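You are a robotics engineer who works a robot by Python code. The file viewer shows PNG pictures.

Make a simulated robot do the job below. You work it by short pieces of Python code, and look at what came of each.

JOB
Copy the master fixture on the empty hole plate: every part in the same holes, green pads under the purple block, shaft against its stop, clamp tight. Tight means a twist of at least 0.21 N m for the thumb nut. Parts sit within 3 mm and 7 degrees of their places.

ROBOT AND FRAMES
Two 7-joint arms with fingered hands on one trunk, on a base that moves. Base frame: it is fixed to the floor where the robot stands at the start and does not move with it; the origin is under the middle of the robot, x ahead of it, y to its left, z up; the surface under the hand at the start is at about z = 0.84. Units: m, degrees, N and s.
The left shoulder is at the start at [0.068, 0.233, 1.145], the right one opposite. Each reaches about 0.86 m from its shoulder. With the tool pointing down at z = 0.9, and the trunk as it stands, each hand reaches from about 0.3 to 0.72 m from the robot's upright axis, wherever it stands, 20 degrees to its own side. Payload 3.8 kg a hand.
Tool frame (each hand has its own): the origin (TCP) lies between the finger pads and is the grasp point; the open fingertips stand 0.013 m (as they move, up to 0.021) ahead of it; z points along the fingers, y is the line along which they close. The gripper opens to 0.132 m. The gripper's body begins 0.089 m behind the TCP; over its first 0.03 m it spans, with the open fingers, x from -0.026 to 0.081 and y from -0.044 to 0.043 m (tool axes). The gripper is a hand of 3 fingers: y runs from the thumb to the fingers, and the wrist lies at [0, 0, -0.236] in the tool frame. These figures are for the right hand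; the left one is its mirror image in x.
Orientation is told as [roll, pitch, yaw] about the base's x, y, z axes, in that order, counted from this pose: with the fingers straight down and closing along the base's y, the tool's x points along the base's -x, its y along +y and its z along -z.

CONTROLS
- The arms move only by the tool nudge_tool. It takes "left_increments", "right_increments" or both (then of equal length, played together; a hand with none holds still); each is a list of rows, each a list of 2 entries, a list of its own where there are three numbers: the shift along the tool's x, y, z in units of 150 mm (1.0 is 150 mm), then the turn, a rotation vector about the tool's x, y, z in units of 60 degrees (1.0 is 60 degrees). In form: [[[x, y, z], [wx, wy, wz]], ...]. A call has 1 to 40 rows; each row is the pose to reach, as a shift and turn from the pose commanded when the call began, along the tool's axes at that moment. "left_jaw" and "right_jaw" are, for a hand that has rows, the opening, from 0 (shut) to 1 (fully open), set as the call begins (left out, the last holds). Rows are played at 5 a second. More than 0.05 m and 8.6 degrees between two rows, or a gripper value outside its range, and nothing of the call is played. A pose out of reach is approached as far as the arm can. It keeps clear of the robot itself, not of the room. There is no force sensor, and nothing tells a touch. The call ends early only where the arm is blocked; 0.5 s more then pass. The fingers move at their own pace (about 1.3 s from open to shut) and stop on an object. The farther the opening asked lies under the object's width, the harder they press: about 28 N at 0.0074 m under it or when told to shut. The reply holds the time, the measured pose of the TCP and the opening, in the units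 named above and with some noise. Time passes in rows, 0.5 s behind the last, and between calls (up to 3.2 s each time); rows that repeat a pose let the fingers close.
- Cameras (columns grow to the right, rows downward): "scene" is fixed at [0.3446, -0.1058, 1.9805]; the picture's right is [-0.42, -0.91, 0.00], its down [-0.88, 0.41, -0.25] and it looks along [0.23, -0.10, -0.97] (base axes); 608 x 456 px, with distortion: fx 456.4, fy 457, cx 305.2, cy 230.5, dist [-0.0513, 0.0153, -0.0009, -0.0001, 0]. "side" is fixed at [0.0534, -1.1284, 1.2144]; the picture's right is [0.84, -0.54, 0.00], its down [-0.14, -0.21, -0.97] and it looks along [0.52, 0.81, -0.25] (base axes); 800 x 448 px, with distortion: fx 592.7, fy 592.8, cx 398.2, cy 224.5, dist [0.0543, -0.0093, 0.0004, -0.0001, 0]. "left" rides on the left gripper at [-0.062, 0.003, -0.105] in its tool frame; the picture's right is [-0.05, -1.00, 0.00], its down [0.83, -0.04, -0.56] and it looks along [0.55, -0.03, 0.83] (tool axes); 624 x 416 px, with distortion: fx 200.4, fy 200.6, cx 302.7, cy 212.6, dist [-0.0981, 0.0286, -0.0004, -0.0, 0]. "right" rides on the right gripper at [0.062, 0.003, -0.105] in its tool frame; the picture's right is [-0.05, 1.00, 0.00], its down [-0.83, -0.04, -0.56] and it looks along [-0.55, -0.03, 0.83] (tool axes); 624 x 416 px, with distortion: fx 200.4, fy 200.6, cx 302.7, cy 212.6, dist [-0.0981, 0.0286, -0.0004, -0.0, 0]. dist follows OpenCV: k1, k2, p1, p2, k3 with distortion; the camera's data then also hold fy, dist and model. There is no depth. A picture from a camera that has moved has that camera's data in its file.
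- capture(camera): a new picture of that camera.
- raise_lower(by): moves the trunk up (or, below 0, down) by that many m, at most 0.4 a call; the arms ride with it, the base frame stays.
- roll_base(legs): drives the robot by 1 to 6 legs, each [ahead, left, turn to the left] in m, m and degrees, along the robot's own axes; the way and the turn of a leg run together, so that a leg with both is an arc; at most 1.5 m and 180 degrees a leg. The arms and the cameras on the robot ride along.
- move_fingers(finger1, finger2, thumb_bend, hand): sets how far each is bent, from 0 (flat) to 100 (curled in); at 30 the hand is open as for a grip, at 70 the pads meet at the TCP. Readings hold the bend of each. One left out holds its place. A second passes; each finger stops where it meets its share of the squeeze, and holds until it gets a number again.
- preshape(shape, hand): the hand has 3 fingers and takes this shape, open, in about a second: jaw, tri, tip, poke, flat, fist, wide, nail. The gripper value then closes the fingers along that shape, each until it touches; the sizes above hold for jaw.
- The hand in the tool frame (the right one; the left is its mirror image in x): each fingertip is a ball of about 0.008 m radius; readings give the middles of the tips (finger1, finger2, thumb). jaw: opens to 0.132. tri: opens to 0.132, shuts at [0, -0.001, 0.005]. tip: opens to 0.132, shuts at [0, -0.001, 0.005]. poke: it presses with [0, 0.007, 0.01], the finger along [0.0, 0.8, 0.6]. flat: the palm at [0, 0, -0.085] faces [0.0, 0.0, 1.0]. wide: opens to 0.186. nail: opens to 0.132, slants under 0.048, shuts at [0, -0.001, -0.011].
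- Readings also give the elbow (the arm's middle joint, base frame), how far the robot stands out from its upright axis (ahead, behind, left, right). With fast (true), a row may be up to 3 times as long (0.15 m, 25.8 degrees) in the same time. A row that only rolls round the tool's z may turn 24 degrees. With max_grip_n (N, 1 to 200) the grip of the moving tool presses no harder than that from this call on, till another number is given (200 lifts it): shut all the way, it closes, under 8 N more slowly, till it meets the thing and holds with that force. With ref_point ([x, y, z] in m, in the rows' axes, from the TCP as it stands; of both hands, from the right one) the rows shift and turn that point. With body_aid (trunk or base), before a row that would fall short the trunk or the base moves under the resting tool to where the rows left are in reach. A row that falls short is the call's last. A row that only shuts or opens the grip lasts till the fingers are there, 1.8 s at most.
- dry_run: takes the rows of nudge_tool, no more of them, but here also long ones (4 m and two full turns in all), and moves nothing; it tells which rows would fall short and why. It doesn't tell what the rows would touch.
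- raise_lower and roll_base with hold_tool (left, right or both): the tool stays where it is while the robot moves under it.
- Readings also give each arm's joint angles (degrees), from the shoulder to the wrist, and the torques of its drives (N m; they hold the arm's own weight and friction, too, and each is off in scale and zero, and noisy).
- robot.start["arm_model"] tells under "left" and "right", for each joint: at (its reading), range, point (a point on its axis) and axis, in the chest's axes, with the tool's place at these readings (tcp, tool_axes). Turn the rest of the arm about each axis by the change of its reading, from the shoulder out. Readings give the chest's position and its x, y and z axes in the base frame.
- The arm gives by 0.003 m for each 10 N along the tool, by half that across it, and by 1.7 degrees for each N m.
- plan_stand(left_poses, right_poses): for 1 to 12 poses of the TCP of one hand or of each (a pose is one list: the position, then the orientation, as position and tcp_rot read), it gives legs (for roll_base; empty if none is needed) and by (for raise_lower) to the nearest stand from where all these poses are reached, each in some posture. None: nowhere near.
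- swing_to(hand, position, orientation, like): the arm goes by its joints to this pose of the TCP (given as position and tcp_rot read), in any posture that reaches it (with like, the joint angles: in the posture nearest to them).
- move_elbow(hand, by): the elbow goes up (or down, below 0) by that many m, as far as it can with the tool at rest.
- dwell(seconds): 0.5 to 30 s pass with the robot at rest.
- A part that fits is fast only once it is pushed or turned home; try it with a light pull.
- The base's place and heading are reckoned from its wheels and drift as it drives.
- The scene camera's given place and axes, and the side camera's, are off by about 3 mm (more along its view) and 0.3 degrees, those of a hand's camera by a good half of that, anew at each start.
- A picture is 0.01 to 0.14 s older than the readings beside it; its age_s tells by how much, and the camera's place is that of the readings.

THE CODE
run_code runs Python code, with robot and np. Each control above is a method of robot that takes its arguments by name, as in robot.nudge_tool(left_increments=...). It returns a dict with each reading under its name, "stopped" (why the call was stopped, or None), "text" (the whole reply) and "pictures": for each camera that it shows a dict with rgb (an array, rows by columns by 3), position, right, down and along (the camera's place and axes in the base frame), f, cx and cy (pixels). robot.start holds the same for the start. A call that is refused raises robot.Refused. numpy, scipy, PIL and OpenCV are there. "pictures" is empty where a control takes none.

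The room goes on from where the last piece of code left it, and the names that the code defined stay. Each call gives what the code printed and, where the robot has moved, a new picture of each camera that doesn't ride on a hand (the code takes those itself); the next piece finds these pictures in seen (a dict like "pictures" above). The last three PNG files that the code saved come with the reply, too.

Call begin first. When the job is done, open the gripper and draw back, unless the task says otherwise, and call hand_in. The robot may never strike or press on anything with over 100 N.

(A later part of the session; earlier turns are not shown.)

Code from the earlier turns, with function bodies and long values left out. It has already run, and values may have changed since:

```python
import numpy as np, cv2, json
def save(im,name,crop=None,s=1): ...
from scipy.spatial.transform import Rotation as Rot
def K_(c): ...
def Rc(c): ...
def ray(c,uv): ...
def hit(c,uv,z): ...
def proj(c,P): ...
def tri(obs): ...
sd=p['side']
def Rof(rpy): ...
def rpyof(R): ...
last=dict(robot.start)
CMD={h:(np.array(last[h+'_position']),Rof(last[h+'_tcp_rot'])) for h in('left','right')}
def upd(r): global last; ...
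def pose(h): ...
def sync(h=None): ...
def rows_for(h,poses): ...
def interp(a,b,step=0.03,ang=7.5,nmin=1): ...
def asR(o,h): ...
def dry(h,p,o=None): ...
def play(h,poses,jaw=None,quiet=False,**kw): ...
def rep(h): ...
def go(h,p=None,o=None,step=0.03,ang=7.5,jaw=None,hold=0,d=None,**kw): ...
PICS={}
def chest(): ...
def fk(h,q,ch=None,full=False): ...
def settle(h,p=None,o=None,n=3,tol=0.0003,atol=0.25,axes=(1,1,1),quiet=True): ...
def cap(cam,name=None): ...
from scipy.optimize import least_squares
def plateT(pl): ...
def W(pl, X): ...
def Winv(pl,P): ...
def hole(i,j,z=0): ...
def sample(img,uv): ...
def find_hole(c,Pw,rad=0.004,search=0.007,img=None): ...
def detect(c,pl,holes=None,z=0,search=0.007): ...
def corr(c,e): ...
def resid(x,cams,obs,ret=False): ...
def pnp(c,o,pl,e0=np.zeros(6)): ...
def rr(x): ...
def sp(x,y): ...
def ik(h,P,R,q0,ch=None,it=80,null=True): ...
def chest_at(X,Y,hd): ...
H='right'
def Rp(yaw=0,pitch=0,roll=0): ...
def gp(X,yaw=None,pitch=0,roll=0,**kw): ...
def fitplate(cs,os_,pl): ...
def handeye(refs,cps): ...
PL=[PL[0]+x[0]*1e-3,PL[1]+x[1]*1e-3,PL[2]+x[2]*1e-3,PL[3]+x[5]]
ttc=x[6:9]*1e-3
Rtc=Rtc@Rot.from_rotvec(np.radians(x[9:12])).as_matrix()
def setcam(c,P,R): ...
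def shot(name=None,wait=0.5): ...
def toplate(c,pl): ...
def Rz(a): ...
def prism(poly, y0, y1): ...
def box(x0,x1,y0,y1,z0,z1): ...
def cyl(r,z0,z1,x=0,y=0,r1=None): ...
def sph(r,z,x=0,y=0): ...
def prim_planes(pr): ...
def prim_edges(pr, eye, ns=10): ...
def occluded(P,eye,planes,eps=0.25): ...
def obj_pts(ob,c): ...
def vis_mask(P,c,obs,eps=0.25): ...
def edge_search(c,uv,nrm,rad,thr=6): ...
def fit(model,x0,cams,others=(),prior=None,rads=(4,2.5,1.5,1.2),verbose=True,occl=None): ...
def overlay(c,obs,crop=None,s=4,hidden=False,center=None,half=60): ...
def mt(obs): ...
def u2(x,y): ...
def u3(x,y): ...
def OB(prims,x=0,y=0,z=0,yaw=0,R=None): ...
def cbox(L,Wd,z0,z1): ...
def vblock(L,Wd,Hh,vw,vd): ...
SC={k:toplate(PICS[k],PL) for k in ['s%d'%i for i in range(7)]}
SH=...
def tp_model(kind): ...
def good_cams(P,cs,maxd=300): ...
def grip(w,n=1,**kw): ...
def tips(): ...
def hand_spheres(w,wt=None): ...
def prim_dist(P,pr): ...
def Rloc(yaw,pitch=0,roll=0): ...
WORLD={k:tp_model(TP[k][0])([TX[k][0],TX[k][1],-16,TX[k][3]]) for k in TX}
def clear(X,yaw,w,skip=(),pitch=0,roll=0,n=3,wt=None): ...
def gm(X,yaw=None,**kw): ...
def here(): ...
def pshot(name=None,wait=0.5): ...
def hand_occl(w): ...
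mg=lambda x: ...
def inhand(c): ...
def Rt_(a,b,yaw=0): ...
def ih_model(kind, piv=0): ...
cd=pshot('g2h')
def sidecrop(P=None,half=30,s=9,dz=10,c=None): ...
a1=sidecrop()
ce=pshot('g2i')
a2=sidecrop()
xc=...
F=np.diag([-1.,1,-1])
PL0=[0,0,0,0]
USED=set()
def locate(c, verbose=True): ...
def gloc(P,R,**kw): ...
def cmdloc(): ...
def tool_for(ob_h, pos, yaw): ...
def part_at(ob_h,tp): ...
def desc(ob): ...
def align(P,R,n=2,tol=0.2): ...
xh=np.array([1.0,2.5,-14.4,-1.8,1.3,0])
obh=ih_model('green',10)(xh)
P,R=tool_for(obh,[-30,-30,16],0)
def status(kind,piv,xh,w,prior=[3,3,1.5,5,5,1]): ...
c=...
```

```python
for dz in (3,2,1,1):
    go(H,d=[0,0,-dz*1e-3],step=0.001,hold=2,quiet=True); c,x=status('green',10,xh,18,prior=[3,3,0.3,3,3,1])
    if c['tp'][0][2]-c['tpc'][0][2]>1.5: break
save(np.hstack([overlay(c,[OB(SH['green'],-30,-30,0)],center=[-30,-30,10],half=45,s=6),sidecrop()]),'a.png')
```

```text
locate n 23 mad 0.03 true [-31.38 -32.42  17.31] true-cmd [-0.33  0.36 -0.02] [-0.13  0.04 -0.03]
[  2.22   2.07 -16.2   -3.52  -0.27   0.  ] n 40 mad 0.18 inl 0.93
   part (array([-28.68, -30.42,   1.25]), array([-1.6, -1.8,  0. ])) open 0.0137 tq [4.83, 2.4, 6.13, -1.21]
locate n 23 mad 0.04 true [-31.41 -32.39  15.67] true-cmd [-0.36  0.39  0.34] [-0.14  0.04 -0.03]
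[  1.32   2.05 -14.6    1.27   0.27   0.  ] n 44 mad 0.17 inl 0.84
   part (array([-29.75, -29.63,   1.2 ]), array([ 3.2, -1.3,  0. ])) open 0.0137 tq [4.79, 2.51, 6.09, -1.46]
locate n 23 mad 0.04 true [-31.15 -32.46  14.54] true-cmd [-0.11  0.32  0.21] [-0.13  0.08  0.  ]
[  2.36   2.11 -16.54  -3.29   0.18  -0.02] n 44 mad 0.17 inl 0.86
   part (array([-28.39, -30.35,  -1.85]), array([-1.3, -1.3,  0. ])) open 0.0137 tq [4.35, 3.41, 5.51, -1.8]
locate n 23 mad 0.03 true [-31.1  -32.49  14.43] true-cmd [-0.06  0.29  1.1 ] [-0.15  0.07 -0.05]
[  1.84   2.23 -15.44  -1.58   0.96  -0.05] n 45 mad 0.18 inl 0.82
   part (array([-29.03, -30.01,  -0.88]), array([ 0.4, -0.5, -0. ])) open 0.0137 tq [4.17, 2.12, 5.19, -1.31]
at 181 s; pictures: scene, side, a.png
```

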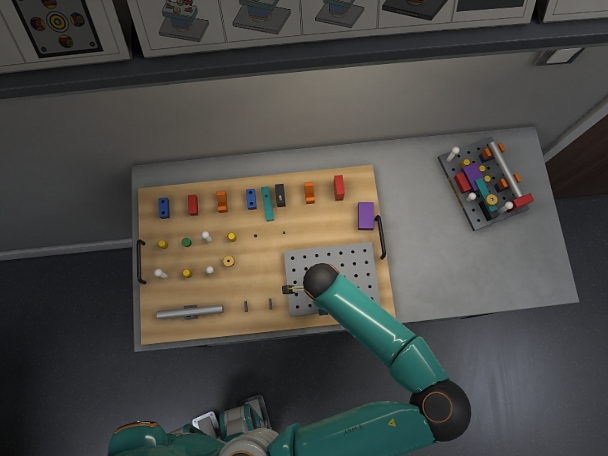

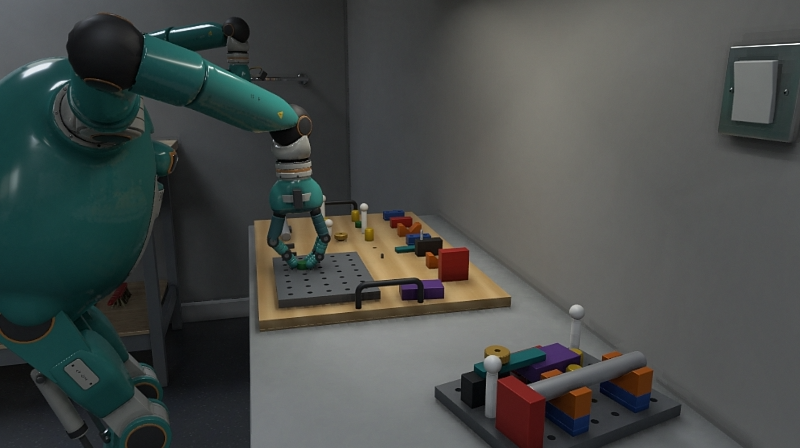

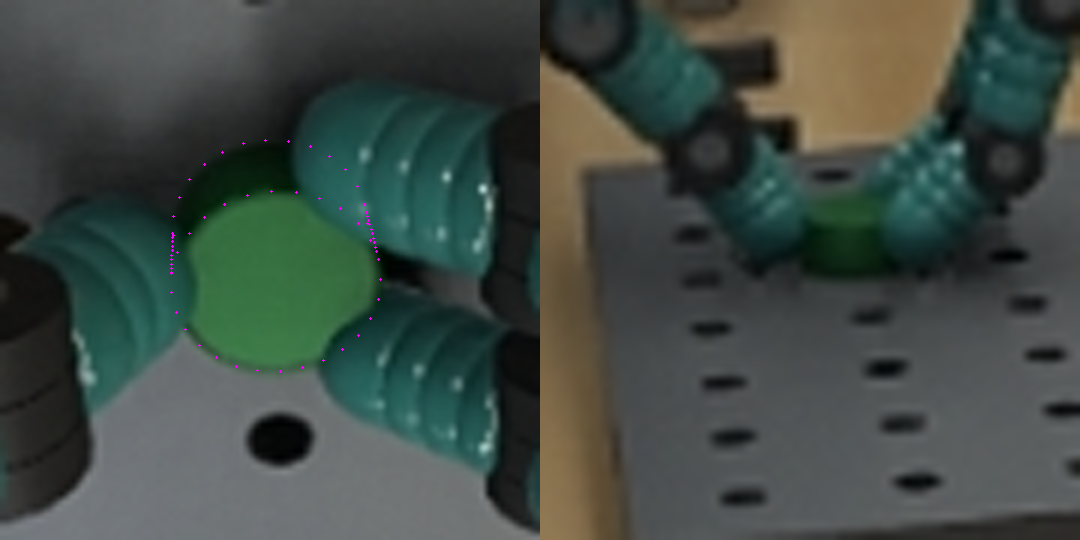

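```python
go(H,d=[0,0,0.001],quiet=True); grip(0.028,4); print(last[H+'_opening'])
go(H,d=[0,0,0.025],step=0.006,hold=1)
USED.add((2,1)); WORLD['g2']=OB(SH['green'],-30,-30,0)
c=locate(pshot('chk_g2')); x=fit(lambda x:OB(SH['green'],x[0],x[1],x[2]),[-30,-30,0],[c],rads=(2,1.2,1),occl=hand_occl(28))
save(np.hstack([overlay(c,[OB(SH['green'],-30,-30,0)],center=[-30,-30,10],half=45,s=6),sidecrop([-30,-30,10])]),'a.png')
```

```text
0.0307
right t 184.3 pos [ 0.4492 -0.1905  0.9133] rot [2.2, -1.5, -109.3] err mm [ 0.3  0.1 -0.3] open 0.0273 q [104.5, 120.7, -98.3, 126.1, 96.1, -71.9, 39.6]
locate n 24 mad 0.03 true [-31.04 -33.    39.64] true-cmd [ 0.01 -0.22  0.31] [-0.14  0.03 -0.05]
[-30.13 -30.08   1.07] n 63 mad 0.17 inl 0.89
at 185 s; pictures: scene, side, a.png
```

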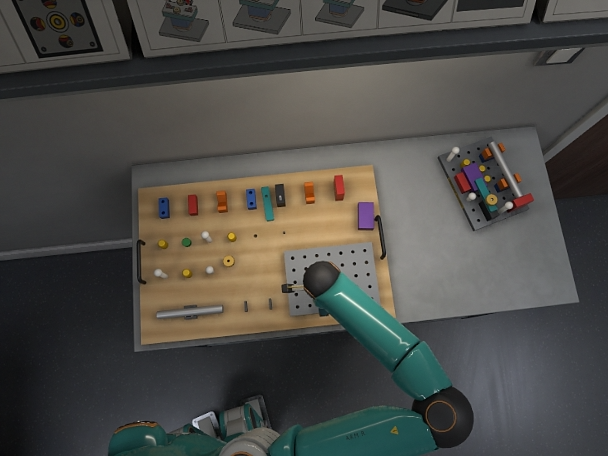

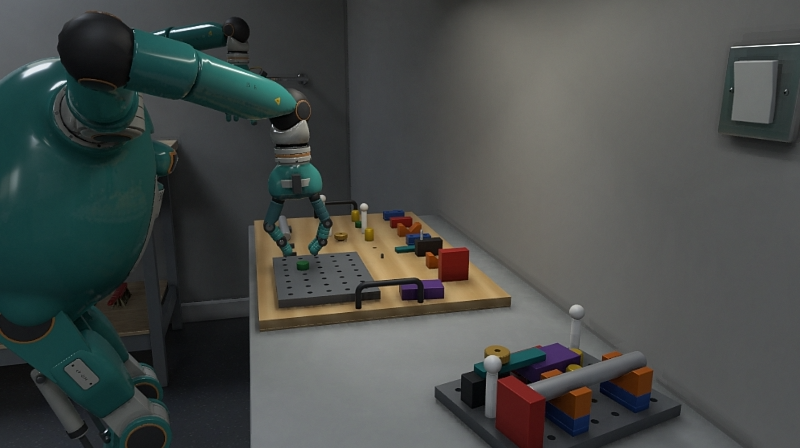

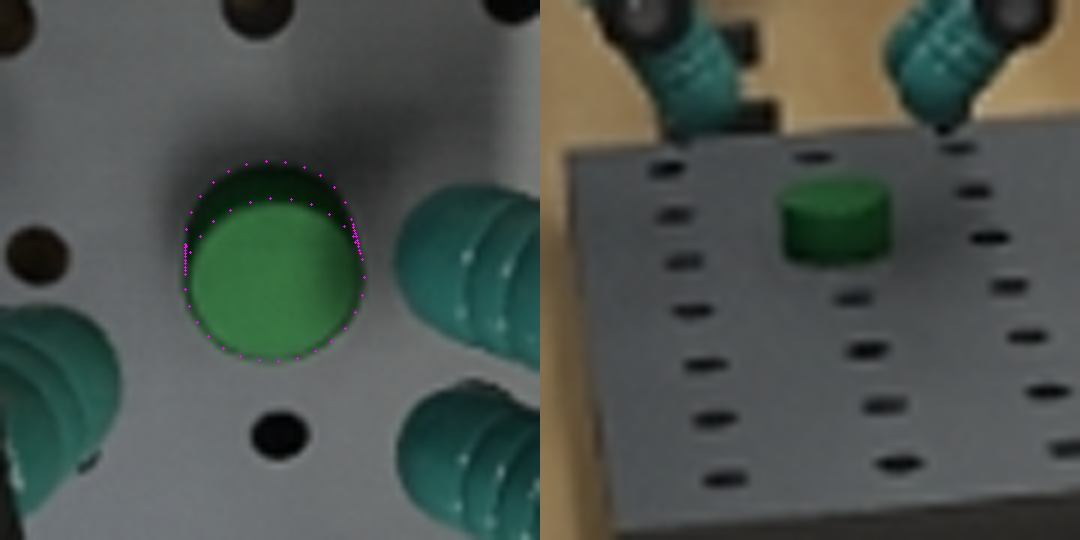

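```python
def fit(model,x0,cams,others=(),prior=None,rads=(4,2.5,1.5,1.2),verbose=True,occl=None,xp=None):
    x=np.array(x0,float); xp=x.copy() if xp is None else np.array(xp,float)
    pw=np.full(len(x),0.02) if prior is None else 0.5/np.array(prior,float)
    for rad in rads:
        data=[]
        for c in cams:
            ob=model(x); P,T=obj_pts(ob,c); m=vis_mask(P,c,[ob]+list(others))
            if occl is not None: m&=vis_mask(P,c,occl(c),eps=0)
            if m.sum()<1: continue
            uv=proj(c,P[m]*1e-3); tv=proj(c,(P[m]+0.2*T[m])*1e-3)-uv; tv/=np.maximum(np.linalg.norm(tv,axis=1),1e-9)[:,None]; nr=np.c_[-tv[:,1],tv[:,0]]
            off,ok,g=edge_search(c,uv,nr,rad); idx=np.where(m)[0][ok]
            if len(idx): data.append((c,idx,(uv+nr*off[:,None])[ok],nr[ok],np.sqrt(np.minimum(g[ok],30)/30)))
        def f(x):
            ob=model(x)
            return np.concatenate([np.sum((proj(c,obj_pts(ob,c)[0][idx]*1e-3)-tu)*nr,1)*w for c,idx,tu,nr,w in data])
        r=f(x); J=np.array([(f(x+0.01*e)-r)/0.01 for e in np.eye(len(x))]).T; d=np.zeros(len(x))
        for it in range(12):
            rr_=r+J@d; w=1/(1+(rr_/(rad*(0.6 if it<3 else 0.3)))**2)
            d=np.linalg.solve(J.T@(J*w[:,None])+np.diag(pw**2),-J.T@(w*r)-pw**2*(x-xp))
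        x=x+d; r=r+J@d
    if verbose: print(np.round(x,2),'n',len(r),'mad %.2f'%np.median(np.abs(r)),'inl %.2f'%np.mean(np.abs(r)<0.5))
    return x
SAFE=105
def travel(P,yaw,z=SAFE,jaw=None):
    h=here(); R=Rloc(yaw) if np.ndim(yaw)==0 else yaw
    ps=[]; cur=CMD[H]
    Rw=plateT(PL)[1]@R
    for Q,RR in (([h[0],h[1],max(h[2],z)],cur[1]),([P[0],P[1],max(z,P[2])],Rw)):
        tgt=(W(PL,np.array(Q)*1e-3),RR)
        if np.linalg.norm(tgt[0]-cur[0])>1e-5 or np.abs(tgt[1]-cur[1]).max()>1e-5: ps+=interp(cur,tgt,0.025,7.5)
        cur=tgt
    r=play(H,ps or [cur],quiet=True,jaw=jaw)
    assert np.linalg.norm(CMD[H][0]-cur[0])<1e-6,'short'
    if P[2]<z: gloc(P,R,step=0.015,quiet=True,hold=1)
def guard():
    e=np.linalg.norm(pose(H)[0]-CMD[H][0]); assert e<0.005,('pose error',e)
ST={}
def approach(name,kind,yaw,hg,wopen,off=(0,0),rnd=True,ztray=-16,up=25):
    # hg: height of the ball centres over the part's base ; off: part origin in G frame
    _,t,Rr=WORLD[name]; yw=np.degrees(np.arctan2(Rr[1,0],Rr[0,0])); z=ztray+hg+4.5
    P=np.r_[t[:2]-(Rz(yaw+90)@[off[0],off[1],0])[:2],z]
    print('clear',clear(P,yaw,wopen+3,skip=[name]),'own',clear(P,yaw,wopen,skip=[k for k in WORLD if k!=name]))
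    travel(P+[0,0,up],yaw,jaw=wopen/132); guard()
    c=pshot()
    m=(lambda x:OB(SH[kind],x[0],x[1],ztray)) if rnd else (lambda x:OB(SH[kind],x[0],x[1],ztray,x[2]))
    x=fit(m,t[:2] if rnd else [t[0],t[1],yw],[c],rads=(3,2,1.2),occl=hand_occl(wopen))
    WORLD[name]=m(x); dy=0 if rnd else x[2]-yw
    ST.update(name=name,kind=kind,yaw=yaw,hg=hg,wopen=wopen,off=off,rnd=rnd,ztray=ztray,z=z,m=m,x=x,c=c)
    return overlay(c,[m(x)],center=[x[0],x[1],ztray+hg],half=60,s=4)
def descend(yaw=None):
    S=ST; yaw=S['yaw'] if yaw is None else yaw; S['yaw']=yaw; x=S['x']; off=S['off']
    P=np.r_[x[:2]-(Rz(yaw+90)@[off[0],off[1],0])[:2],S['z']]
    gm([P[0],P[1],here()[2]],yaw,quiet=True); gm(P,yaw,step=0.005,hold=1,quiet=True); guard()
    c=pshot(); x2=fit(S['m'],x,[c],rads=(2,1.2,1),occl=hand_occl(S['wopen']))
    e=x2[:2]-x[:2]
    if 0.5<np.linalg.norm(e)<2.5: gm(P+np.r_[e,0]*0.8,yaw,quiet=True,hold=1)
    S['x']=x2; ob=S['m'](x2); Pc,Rc_=cmdloc(); Rg=Rc_@F
    t=Rg.T@(ob[1]-Pc); Rr=Rg.T@ob[2]
    S['xh']=np.r_[t,0,0,0 if S['rnd'] else np.degrees(np.arctan2(Rr[1,0],Rr[0,0]))]; print('before grip',S['xh'].round(2))
    return overlay(c,[ob],center=[x[0],x[1],S['ztray']+S['hg']],half=60,s=4)
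def ihfit(c,x0=None,prior=None,verbose=True,rads=(2.5,1.5,1)):
    S=ST; prior=prior or [3,3,0.3,3,3,0.1 if S['rnd'] else 3]
    return fit(ih_model(S['kind'],S['hg']),S['xh'] if x0 is None else x0,[inhand(c)],rads=rads,occl=hand_occl(last[H+'_opening']*1000+3),prior=prior,verbose=verbose)
def ihpic(c,x=None,half=60,s=4):
    return overlay(inhand(c),[ih_model(ST['kind'],ST['hg'])(ST['xh'] if x is None else x)],center=[0,0,-12],half=half,s=s)
def take(N=20,lift=40,dz=-0.5):
    S=ST; grip(0,2,max_grip_n=N); upd(robot.dwell(seconds=0.5)); print('open',last[H+'_opening'],last[H+'_bend'])
    go(H,d=[0,0,0.016],step=0.002,quiet=True); guard(); go(H,d=[0,0,(lift-16)*1e-3],step=0.008,hold=1,quiet=True); guard()
    c=pshot(); S['xh'][2]+=dz; S['xh0']=S['xh'].copy(); S['xh']=ihfit(c); print('open',last[H+'_opening'],last[H+'_bend'])
    WORLD.pop(S['name'],None); S['ch']=c
    return ihpic(c)
a=approach('g1','green',-90,9.2,34,off=(0,1.8)); b=descend(); save(np.hstack([a,b]),'a.png')
```

```text
clear [(1.2, 'tray'), (15.5, 'y3'), (22.3, 'redlow')] own [(7.9, 'g1')]
[-351.52  130.55] n 63 mad 0.22 inl 0.84
[-352.22  130.6 ] n 63 mad 0.14 inl 0.84
before grip [ -0.14   1.81 -13.7    0.     0.     0.  ]
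at 194 s; pictures: scene, side, a.png
```

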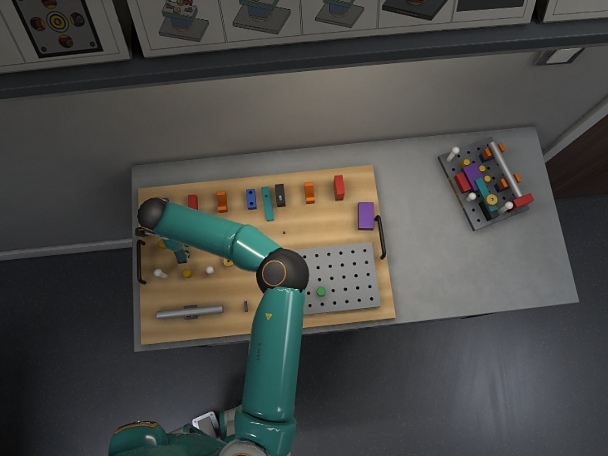

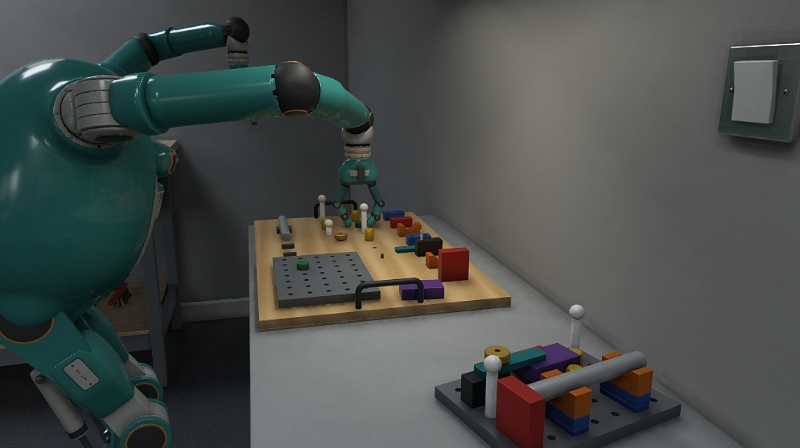

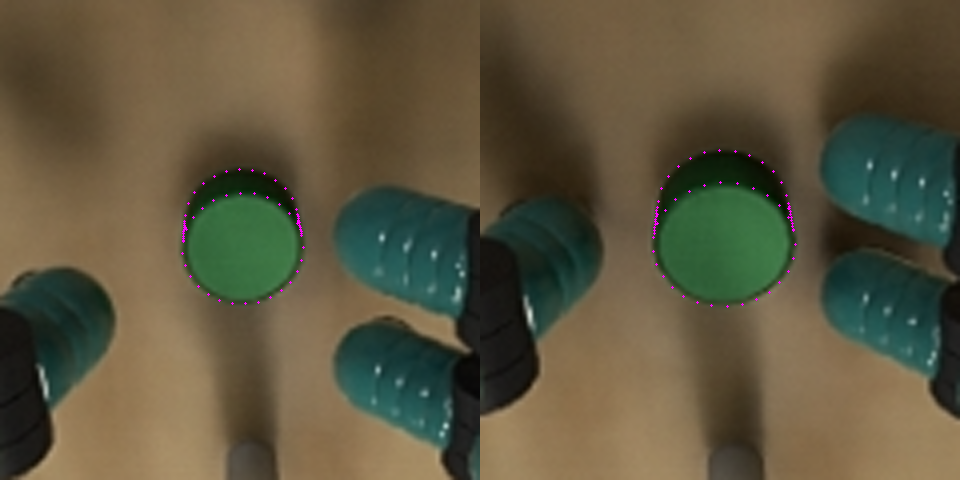

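```python
def hover(pos,pyaw,gap=16,wrel=None,tiltk=0.7,zs=SAFE,refit=True):
    S=ST; S['pos']=np.array(pos,float); S['pyaw']=pyaw
    def target():
        x=S['xh'].copy(); ob=ih_model(S['kind'],S['hg'])(x)
        tip=ob[1]+ob[2]@[0,0,-S.get('pin',10)]
        Ru=Rt_(x[3]*tiltk,x[4]*tiltk,x[5]); Rg=Rz(pyaw)@Ru.T
        return S['pos']+[0,0,gap-S.get('pin',10)]-Rg@tip,Rg@F
    P,R=target(); ty=np.degrees(np.arctan2((R@F)[1,0],(R@F)[0,0]))-90; ty=(ty+225)%360-225
    w=last[H+'_opening']*1000+3
    print('tool yaw %.1f'%ty,'clear closed',clear(P-[0,0,gap],ty,w),'open',clear(P-[0,0,gap],ty,(wrel or w+8)+3))
    travel(P+[0,0,15],R,z=zs); guard(); gloc(P,R,step=0.005,hold=1,quiet=True); guard()
    if refit:
        c=pshot(); x=ihfit(c,prior=[1,1,0.2,1.5,1.5,0.1 if S['rnd'] else 1.5]); S['xh']=(S['xh']+x)/2; P,R=target()
    c=align(P,R); S['gap']=gap; S['c']=c; S['P']=P; S['R']=R
    ob=part_at(ih_model(S['kind'],S['hg'])(S['xh']),c['tp']); print('part',desc(ob))
    return np.hstack([overlay(c,[ob],center=S['pos']+[0,0,gap+S['hg']*0.6],half=60,s=4),sidecrop(S['pos']+[0,0,gap+15],half=40,s=6,dz=0)])
def insert(steps=(5,2,2,3,3,1,1.5),lim=1.2):
    S=ST
    for dz in steps:
        go(H,d=[0,0,-dz*1e-3],step=0.001,hold=2,quiet=True); S['gap']-=dz
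        c=locate(pshot(wait=0),False); x=ihfit(c,verbose=False,prior=[3,3,0.5,3,3,0.1 if S['rnd'] else 3],rads=(2,1.2)); d=c['tp'][0]-c['tpc'][0]
        ob=part_at(ih_model(S['kind'],S['hg'])(x),c['tp'])
        print('gap %.1f'%S['gap'],'defl',d.round(2),'inhand d',(x-S['xh']).round(1),'part',desc(ob))
        S['c']=c
        if (d[2]>lim or np.abs(x-S['xh'])[3:5].max()>6) and S['gap']>1.5: print('BLOCKED'); break
    return np.hstack([overlay(c,[OB(SH[S['kind']],*S['pos'],S['pyaw'])],center=S['pos']+[0,0,S['hg']*0.6],half=60,s=4),sidecrop(S['pos']+[0,0,15],half=40,s=6,dz=0)])
def release(w,holes=(),up=25,back=None):
    S=ST; d=S['c']['tp'][0]-S['c']['tpc'][0]
    go(H,d=[0,0,max(0,d[2]-0.3)*1e-3 if back is None else back*1e-3],quiet=True); grip(w*1e-3,5); print('open',last[H+'_opening'])
    go(H,d=[0,0,up*1e-3],step=0.005,hold=1,quiet=True); guard()
    USED.update(holes); ob=OB(SH[S['kind']],*S['pos'],S['pyaw']); WORLD[S['name']]=ob
    c=locate(pshot('chk_'+S['name'])); PICS['chk_'+S['name']]=c
    fit(lambda x:OB(SH[S['kind']],*x),np.r_[S['pos'],S['pyaw']],[c],rads=(2,1.2,1),occl=hand_occl(w),others=[v for k,v in WORLD.items() if k not in(S['name'],'plate','tray') and np.linalg.norm(v[1][:2])<130])
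    return np.hstack([overlay(c,[ob],center=S['pos']+[0,0,S['hg']*0.6],half=60,s=4),sidecrop(S['pos']+[0,0,15],half=40,s=6,dz=0)])
a=take(); b=hover([0,-30,0],0,wrel=26); save(np.hstack([a,b]),'a.png')
```

```text
open 0.0132 [66.0, 67.0, 66.0]
[  0.17   2.52 -14.22  -2.18   1.29   0.  ] n 28 mad 0.11 inl 0.89
open 0.0129 [66.0, 67.0, 66.0]
tool yaw -90.0 clear closed [(1.6, 'plate'), (3.4, 'g2'), (17.6, 'tray')] open [(1.6, 'plate'), (7.9, 'g2'), (17.6, 'tray')]
[  0.12   2.23 -14.23  -1.92   0.74   0.  ] n 24 mad 0.16 inl 0.79
locate n 21 mad 0.05 true [ -0.22 -32.48  30.97] true-cmd [-0.1  -0.04  0.83] [-0.17  0.05  0.13]
locate n 21 mad 0.04 true [ -0.2  -32.48  29.9 ] true-cmd [-0.19 -0.23  0.57] [-0.25 -0.09  0.25]
locate n 21 mad 0.04 true [ -0.02 -32.45  29.85] true-cmd [-0.1  -0.38  0.25] [-0.3   0.12  0.08]
part (array([  0.1 , -30.06,  15.68]), array([-0.7,  0.5, -0.2]))
at 209 s; pictures: scene, side, a.png
```

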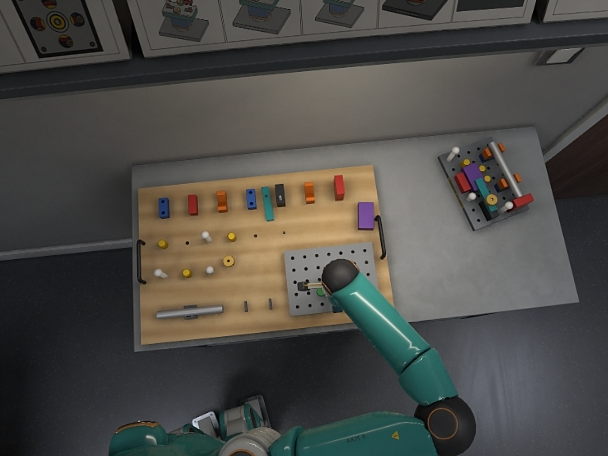

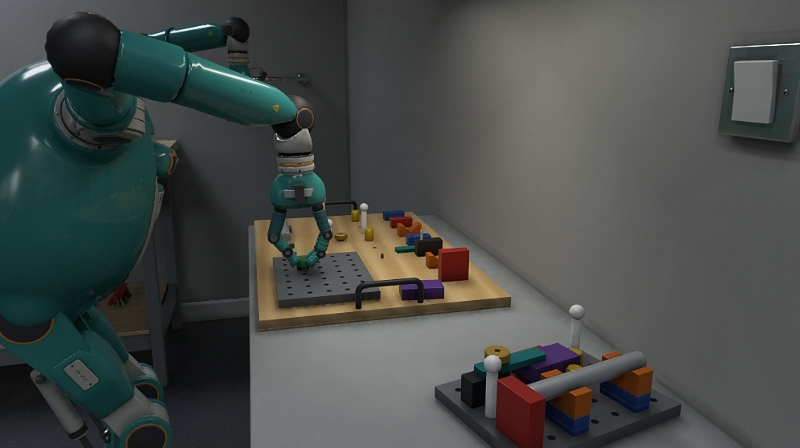

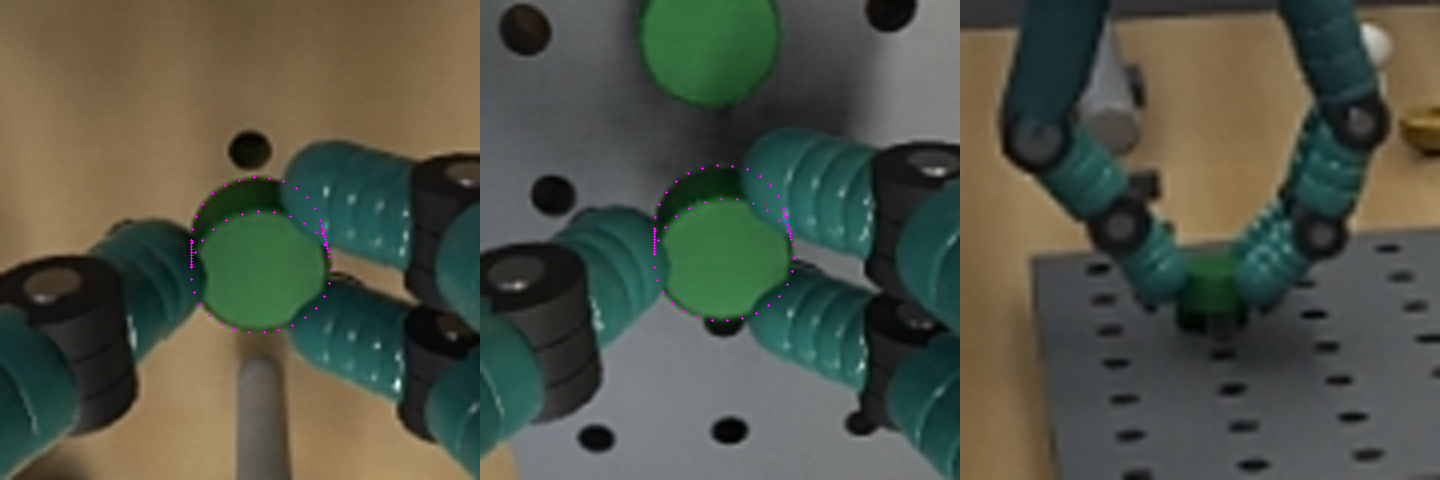

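```python
a=insert(steps=(5,2,2,3,3,1,1)); save(a,'a.png')
```

```text
gap 11.0 defl [0.28 0.33 0.12] inhand d [ 0.1  0.  -0.1 -0.2 -1.1  0. ] part (array([  0.74, -29.36,  10.48]), array([-0.9, -0.6, -0.2]))
gap 9.0 defl [-0.32 -0.22  0.22] inhand d [ 0.1  0.1  0.  -0.4 -1.5 -0. ] part (array([  0.18, -29.87,   8.69]), array([-1.1, -1. , -0.2]))
gap 7.0 defl [-0.32 -0.04  0.27] inhand d [ 0.1 -0.  -0.1  0.2 -1.2  0. ] part (array([  0.18, -29.68,   6.61]), array([-0.4, -0.6, -0.2]))
gap 4.0 defl [-0.41 -0.01  0.32] inhand d [ 0.2 -0.2 -0.2  1.3 -1.2  0. ] part (array([  0.17, -29.63,   3.55]), array([ 0.6, -0.7, -0.2]))
gap 1.0 defl [-0.21 -0.08  0.69] inhand d [ 0.1 -0.2 -0.2  1.4 -0.7  0. ] part (array([  0.24, -29.68,   0.95]), array([ 0.8, -0.2, -0.2]))
gap 0.0 defl [-0.32 -0.17  1.  ] inhand d [ 0.1 -0.1 -0.2  1.  -0.9  0. ] part (array([  0.17, -29.75,   0.27]), array([ 0.4, -0.4, -0.2]))
gap -1.0 defl [-0.34 -0.24  1.86] inhand d [ 0.2 -0.1 -0.2  1.6 -0.7  0. ] part (array([  0.13, -29.73,   0.1 ]), array([ 0.9, -0.2, -0.2]))
at 216 s; pictures: scene, side, a.png
```

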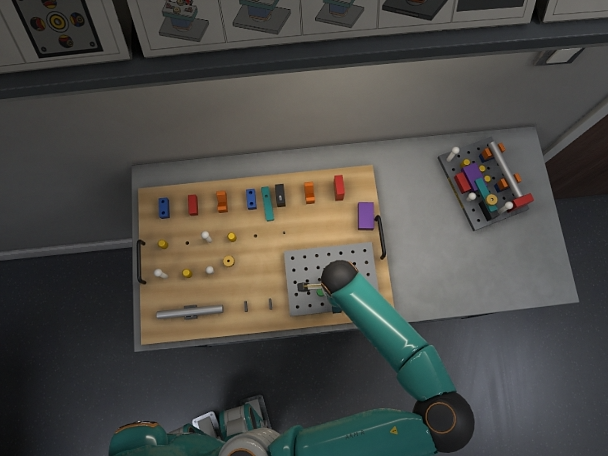

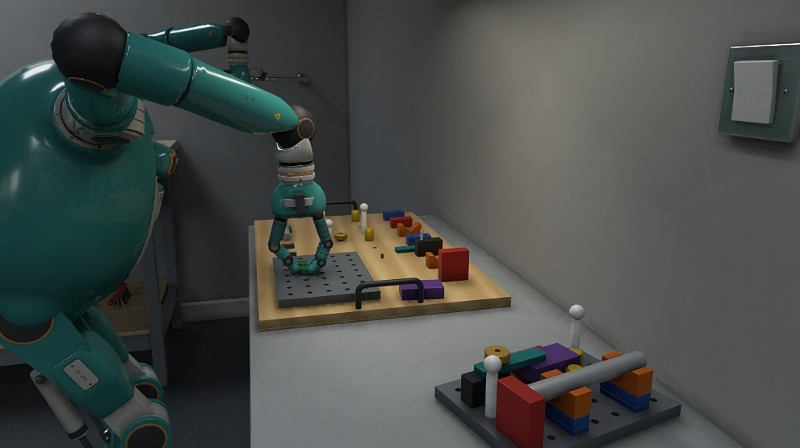

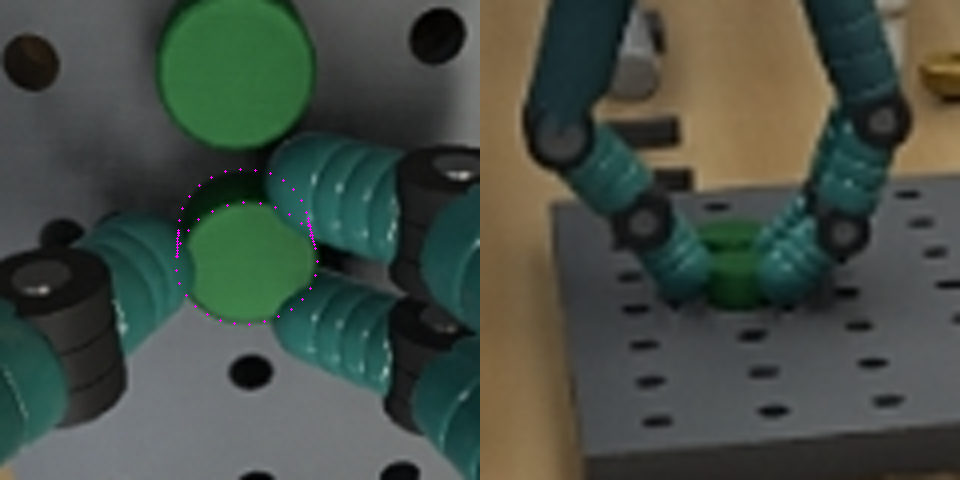

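```python
a=release(26,[(3,1)])
print(clear([-15,-60,22],90,24),clear([-15,-60,22],90,29))
b=approach('redlow','redlow',0,17.5,34,off=(0,0),rnd=False); print(ST['x']); save(np.hstack([a,b]),'a.png')
```

```text
open 0.0276
locate n 23 mad 0.04 true [  0.17 -32.14  38.91] true-cmd [ 0.08 -0.07 -0.25] [-0.3   0.09  0.07]
[ -0.39 -29.91   1.32   0.12] n 63 mad 0.22 inl 0.90
[(0.9, 'g1'), (0.9, 'g2'), (9.5, 'plate')] [(-0.0, 'g1'), (-0.0, 'g2'), (9.5, 'plate')]
clear [(9.5, 'tray'), (16.9, 'orangeL'), (20.4, 'blueL')] own [(6.6, 'redlow')]
[-329.9   225.48   89.86] n 60 mad 0.21 inl 0.83
[-329.8991  225.4815   89.8642]
at 227 s; pictures: scene, side, a.png
```

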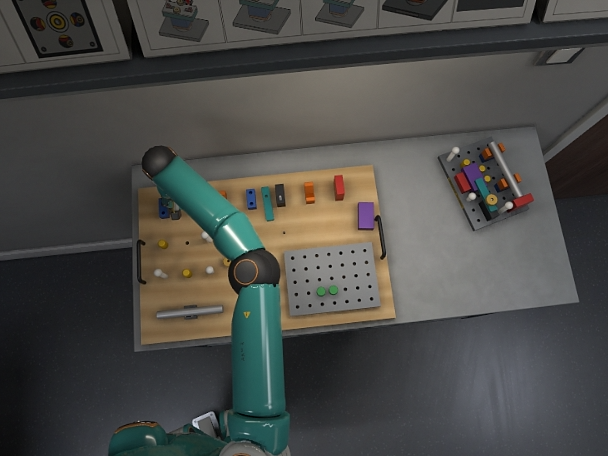

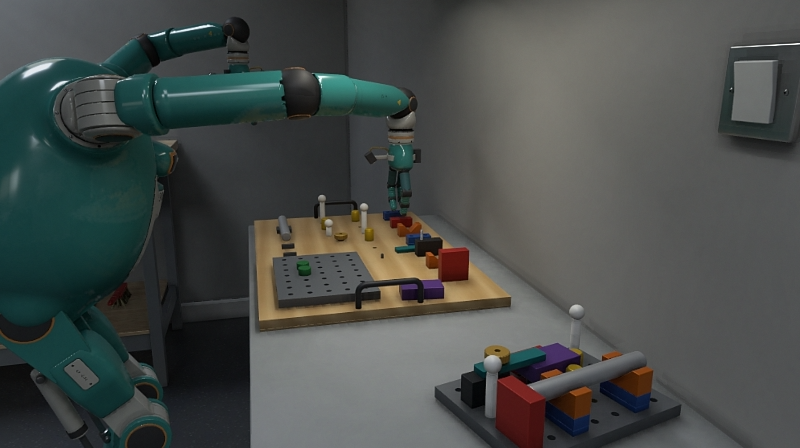

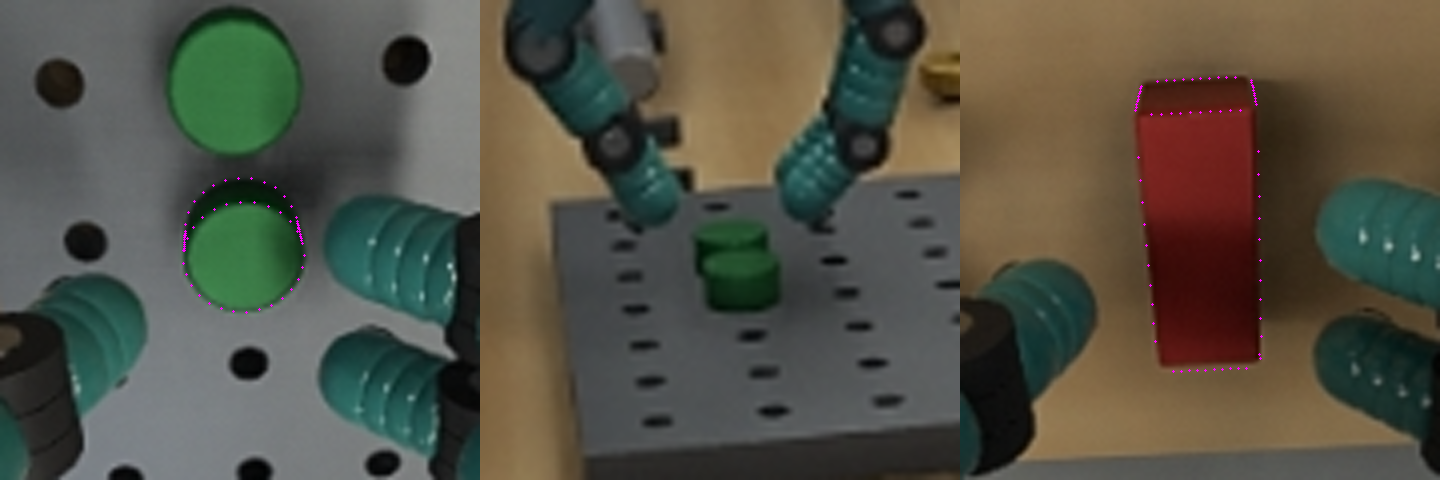

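```python
SH['redlow']=[cbox(49.2,19.6,0,21.7)]; SH['redtall']=[cbox(49.3,19.5,0,54.8)]
a=descend(); b=take(N=20); c_=sidecrop(half=40,s=6)
save(np.hstack([a,b,c_]),'a.png')
```

```text
[-330.05  224.78   89.93] n 69 mad 0.13 inl 0.93
before grip [ -0.14   0.03 -22.     0.     0.    -0.07]
open 0.0153 [65.0, 65.0, 66.0]
[ -0.29   0.94 -22.31  -1.58  -0.4    0.15] n 59 mad 0.10 inl 0.98
open 0.0144 [65.0, 65.0, 66.0]
at 235 s; pictures: scene, side, a.png
```

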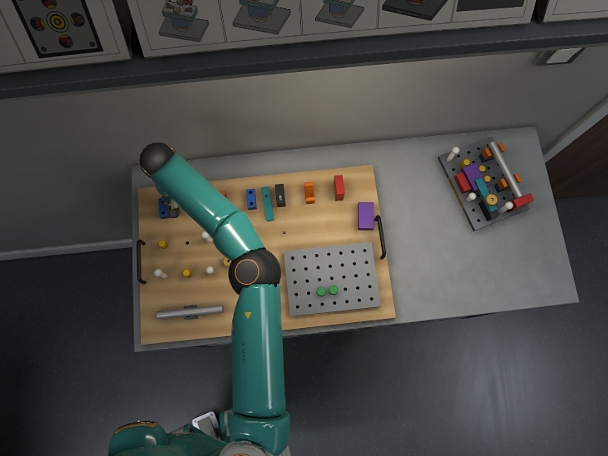

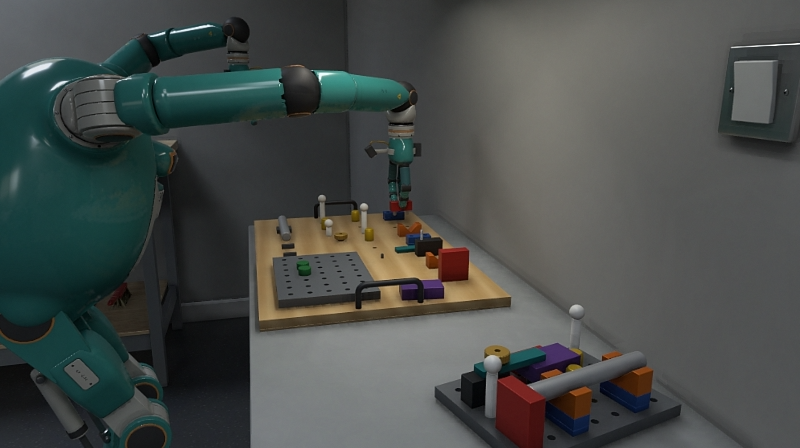

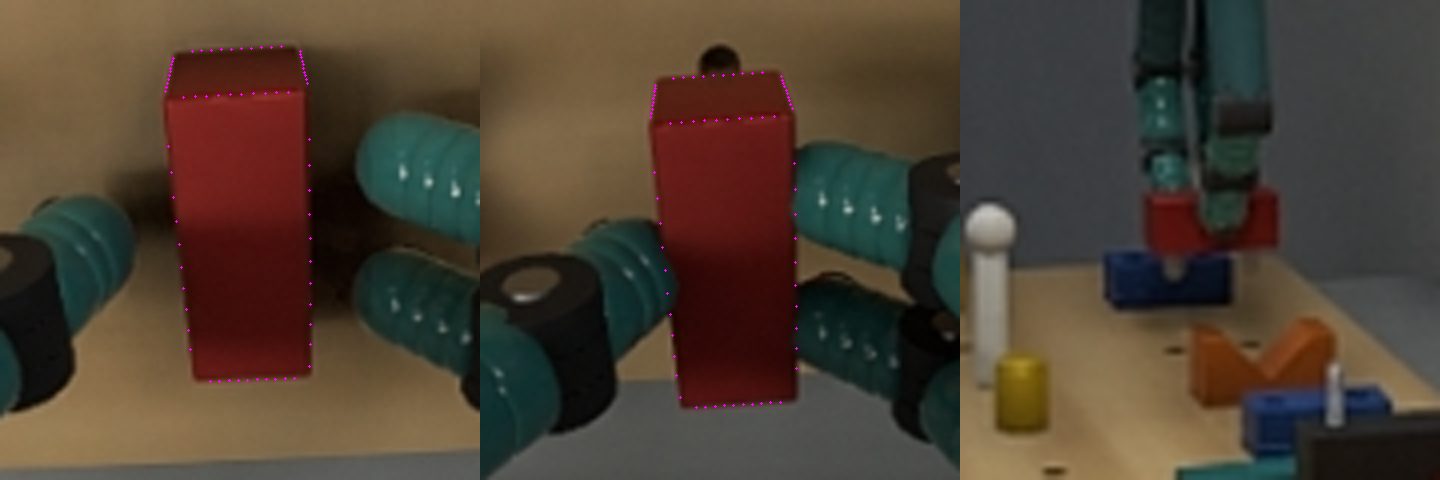

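```python
b=hover([-15,-60,0],180,wrel=23); rep(H); save(b,'a.png')
```

```text
tool yaw 89.9 clear closed [(2.1, 'g2'), (2.3, 'g1'), (9.8, 'plate')] open [(0.3, 'g2'), (0.5, 'g1'), (9.8, 'plate')]
[ -0.31   0.56 -22.22  -2.41  -1.4   -0.68] n 65 mad 0.18 inl 0.88
locate n 18 mad 0.02 true [-15.08 -58.82  38.82] true-cmd [0.17 0.37 0.54] [-0.19  0.08 -0.14]
locate n 18 mad 0.03 true [-14.96 -59.46  38.38] true-cmd [0.44 0.32 0.68] [-0.16  0.02 -0.23]
locate n 18 mad 0.02 true [-15.99 -59.31  38.18] true-cmd [-0.33  0.43  0.63] [-0.13 -0.03  0.2 ]
part (array([-15.69, -59.98,  15.94]), array([  -0.6,   -0.2, -179.6]))
right t 244.5 pos [ 0.4202 -0.1961  0.912 ] rot [1.3, 0.5, 71.5] err mm [1.8 0.1 0.1] open 0.0153 q [98.0, 124.4, -93.8, 126.6, 100.1, -72.2, -145.9]
at 245 s; pictures: scene, side, a.png
```

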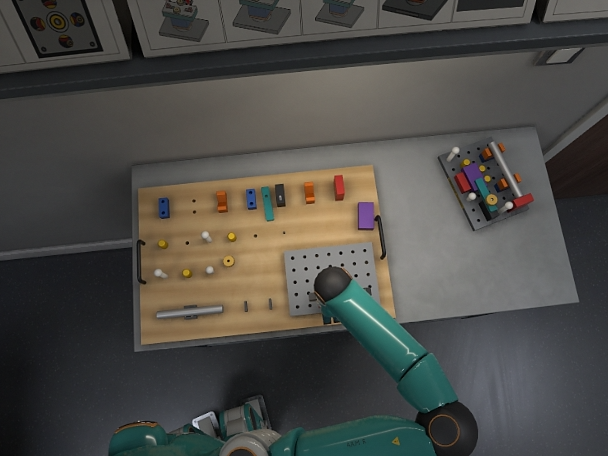

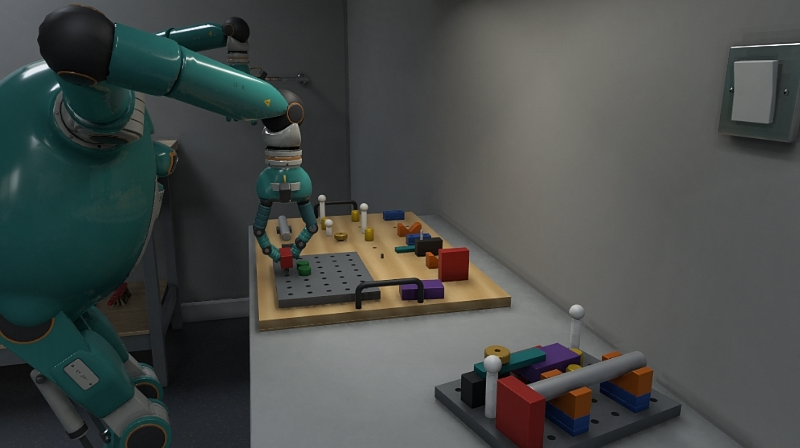

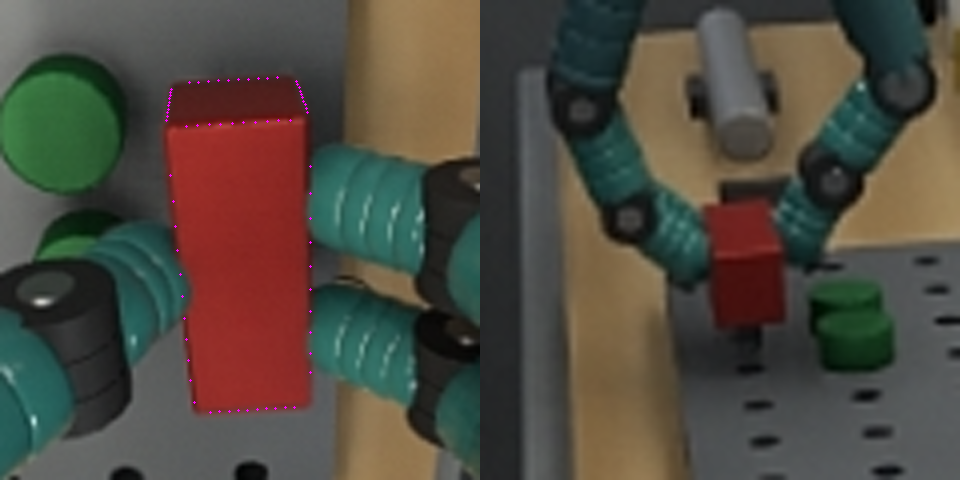

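```python
def align(P,R,n=5,tol=0.25,gain=0.55):
    for i in range(n+1):
        c=locate(pshot(wait=0),False); Pt,Rt=c['tp']; e=P-Pt; ev=Rot.from_matrix(R@Rt.T).as_rotvec()
        if i==n or (np.linalg.norm(e[:2])<tol and abs(e[2])<0.8 and np.degrees(np.linalg.norm(ev))<0.45): break
        Pc,Rc_=cmdloc(); gloc(Pc+e*gain,Rot.from_rotvec(ev*gain).as_matrix()@Rc_,quiet=True,hold=1)
    print('aligned after',i,'err',e.round(2),np.degrees(ev).round(2),'true-cmd',(Pt-c['tpc'][0]).round(2) if 'tpc' in c else None)
    return c
ST['c']=align(ST['P'],ST['R'])
a=insert(steps=(5,2,2,3,3,1,1),lim=1.6); save(a,'a.png')
```

```text
aligned after 5 err [ 0.6  -0.06 -0.54] [-0.03  0.07  0.09] true-cmd [-0.26  0.53  0.63]
gap 11.0 defl [0.21 0.03 0.68] inhand d [-0.2 -0.2  0.4 -0.4 -0.2 -0.5] part (array([-14.89, -60.21,  12.03]), array([ -1. ,  -0.4, 179.4]))
gap 9.0 defl [0.27 0.02 0.72] inhand d [-0.3 -0.2  0.5 -0.3 -0.2 -0.5] part (array([-14.81, -60.27,  10.09]), array([ -0.9,  -0.4, 179.4]))
gap 7.0 defl [0.37 0.44 0.83] inhand d [-0.3 -0.4  0.5  1.3 -0.2  0.2] part (array([-14.71, -60.1 ,   8.23]), array([   0.6,   -0.4, -179.9]))
gap 4.0 defl [-0.28  0.43  0.61] inhand d [-0.3 -0.4  0.4  1.3  0.   0.3] part (array([-15.29, -60.12,   4.93]), array([   0.6,   -0.2, -179.8]))
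gap 1.0 defl [-0.31  0.33  0.47] inhand d [-0.3 -0.4  0.4  1.3 -0.   0.4] part (array([-15.35, -60.25,   1.79]), array([   0.6,   -0.3, -179.7]))
gap 0.0 defl [0.31 0.02 0.65] inhand d [-0.2 -0.4  0.4  0.9 -0.5  0.4] part (array([-14.93, -60.36,   0.93]), array([   0.2,   -0.7, -179.7]))
gap -1.0 defl [0.34 0.13 0.84] inhand d [-0.2 -0.4  0.4  1.  -0.   0.5] part (array([-14.75, -60.35,   0.17]), array([   0.3,   -0.3, -179.7]))
at 254 s; pictures: scene, side, a.png
```

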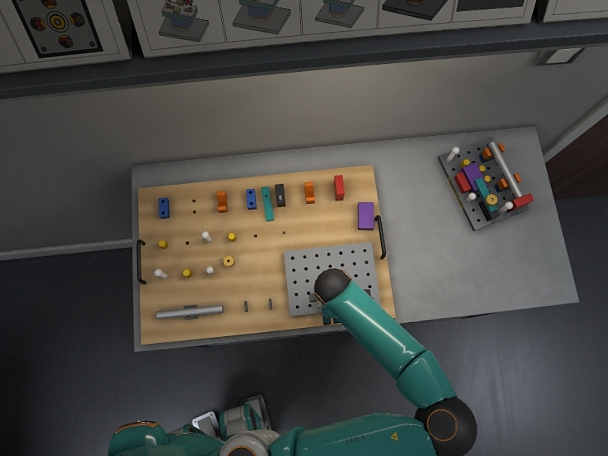

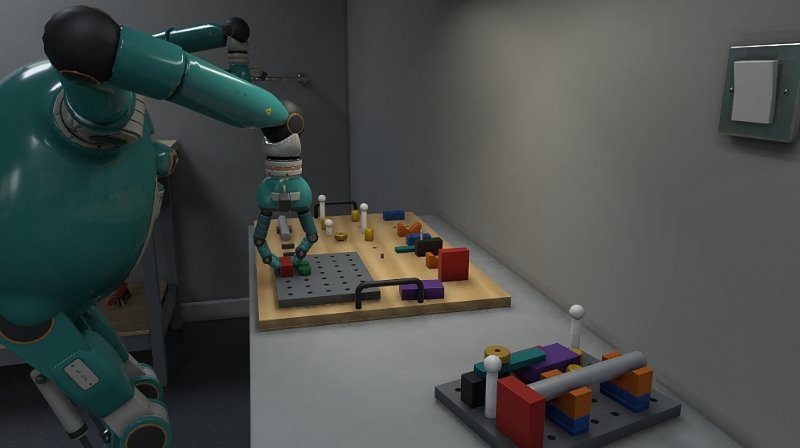

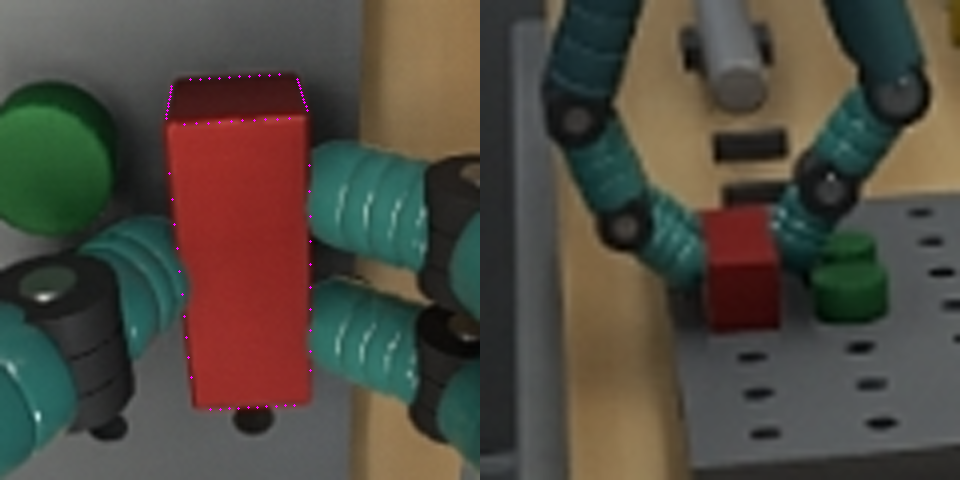

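```python
insert(steps=(1,)); a=release(23,[(2,0),(3,0)])
print(clear([-30,0,25.5],-90,26),clear([-30,0,25.5],90,26))
b=approach('y2','yellow',-90,21,30,off=(0,2.2)); 
x=fit(lambda x:OB([cyl(x[2],0,x[3]-x[4]),cyl(x[2],x[3]-x[4],x[3],r1=x[2]-x[4])],x[0],x[1],-16),[*ST['x'],9,28,2],[ST['c'],SC['s1'],SC['s2'],SC['s5']],rads=(2,1.2,1))
save(np.hstack([a,b]),'a.png')
```

```text
gap -2.0 defl [ 0.25 -0.01  1.62] inhand d [-0.2 -0.4  0.5  0.9 -0.   0.5] part (array([-14.8 , -60.42,   0.07]), array([   0.2,   -0.2, -179.7]))
open 0.0214
locate n 19 mad 0.03 true [-16.08 -60.08  47.07] true-cmd [-0.52 -0.19  0.6 ] [-0.02 -0.14 -0.1 ]
[-14.64 -60.03   0.45 179.79] n 72 mad 0.15 inl 0.94
[(1.0, 'g2'), (13.0, 'plate'), (13.3, 'redlow')] [(2.0, 'g2'), (5.1, 'g1'), (13.0, 'plate')]
clear [(11.4, 'nut'), (13.0, 'tray'), (28.3, 'orangeL')] own [(6.8, 'y2')]
!! None ['right hand out of reach, approached as far as the arm can: row 8 (row 8: joint 7 at its end (1 is at the shoulder); short by 0.005 m and 3.0 degrees)']
Traceback (most recent call last):
  File "code46", line 4, in <module>
    b=approach('y2','yellow',-90,21,30,off=(0,2.2));
  File "code39", line 44, in approach
    travel(P+[0,0,up],yaw,jaw=wopen/132); guard()
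    ~~~~~~^^^^^^^^^^^^^^^^^^^^^^^^^^^^^^
  File "code39", line 34, in travel
    assert np.linalg.norm(CMD[H][0]-cur[0])<1e-6,'short'
           ^^^^^^^^^^^^^^^^^^^^^^^^^^^^^^^^^^^^^
AssertionError: short
at 262 s; pictures: scene, side
```

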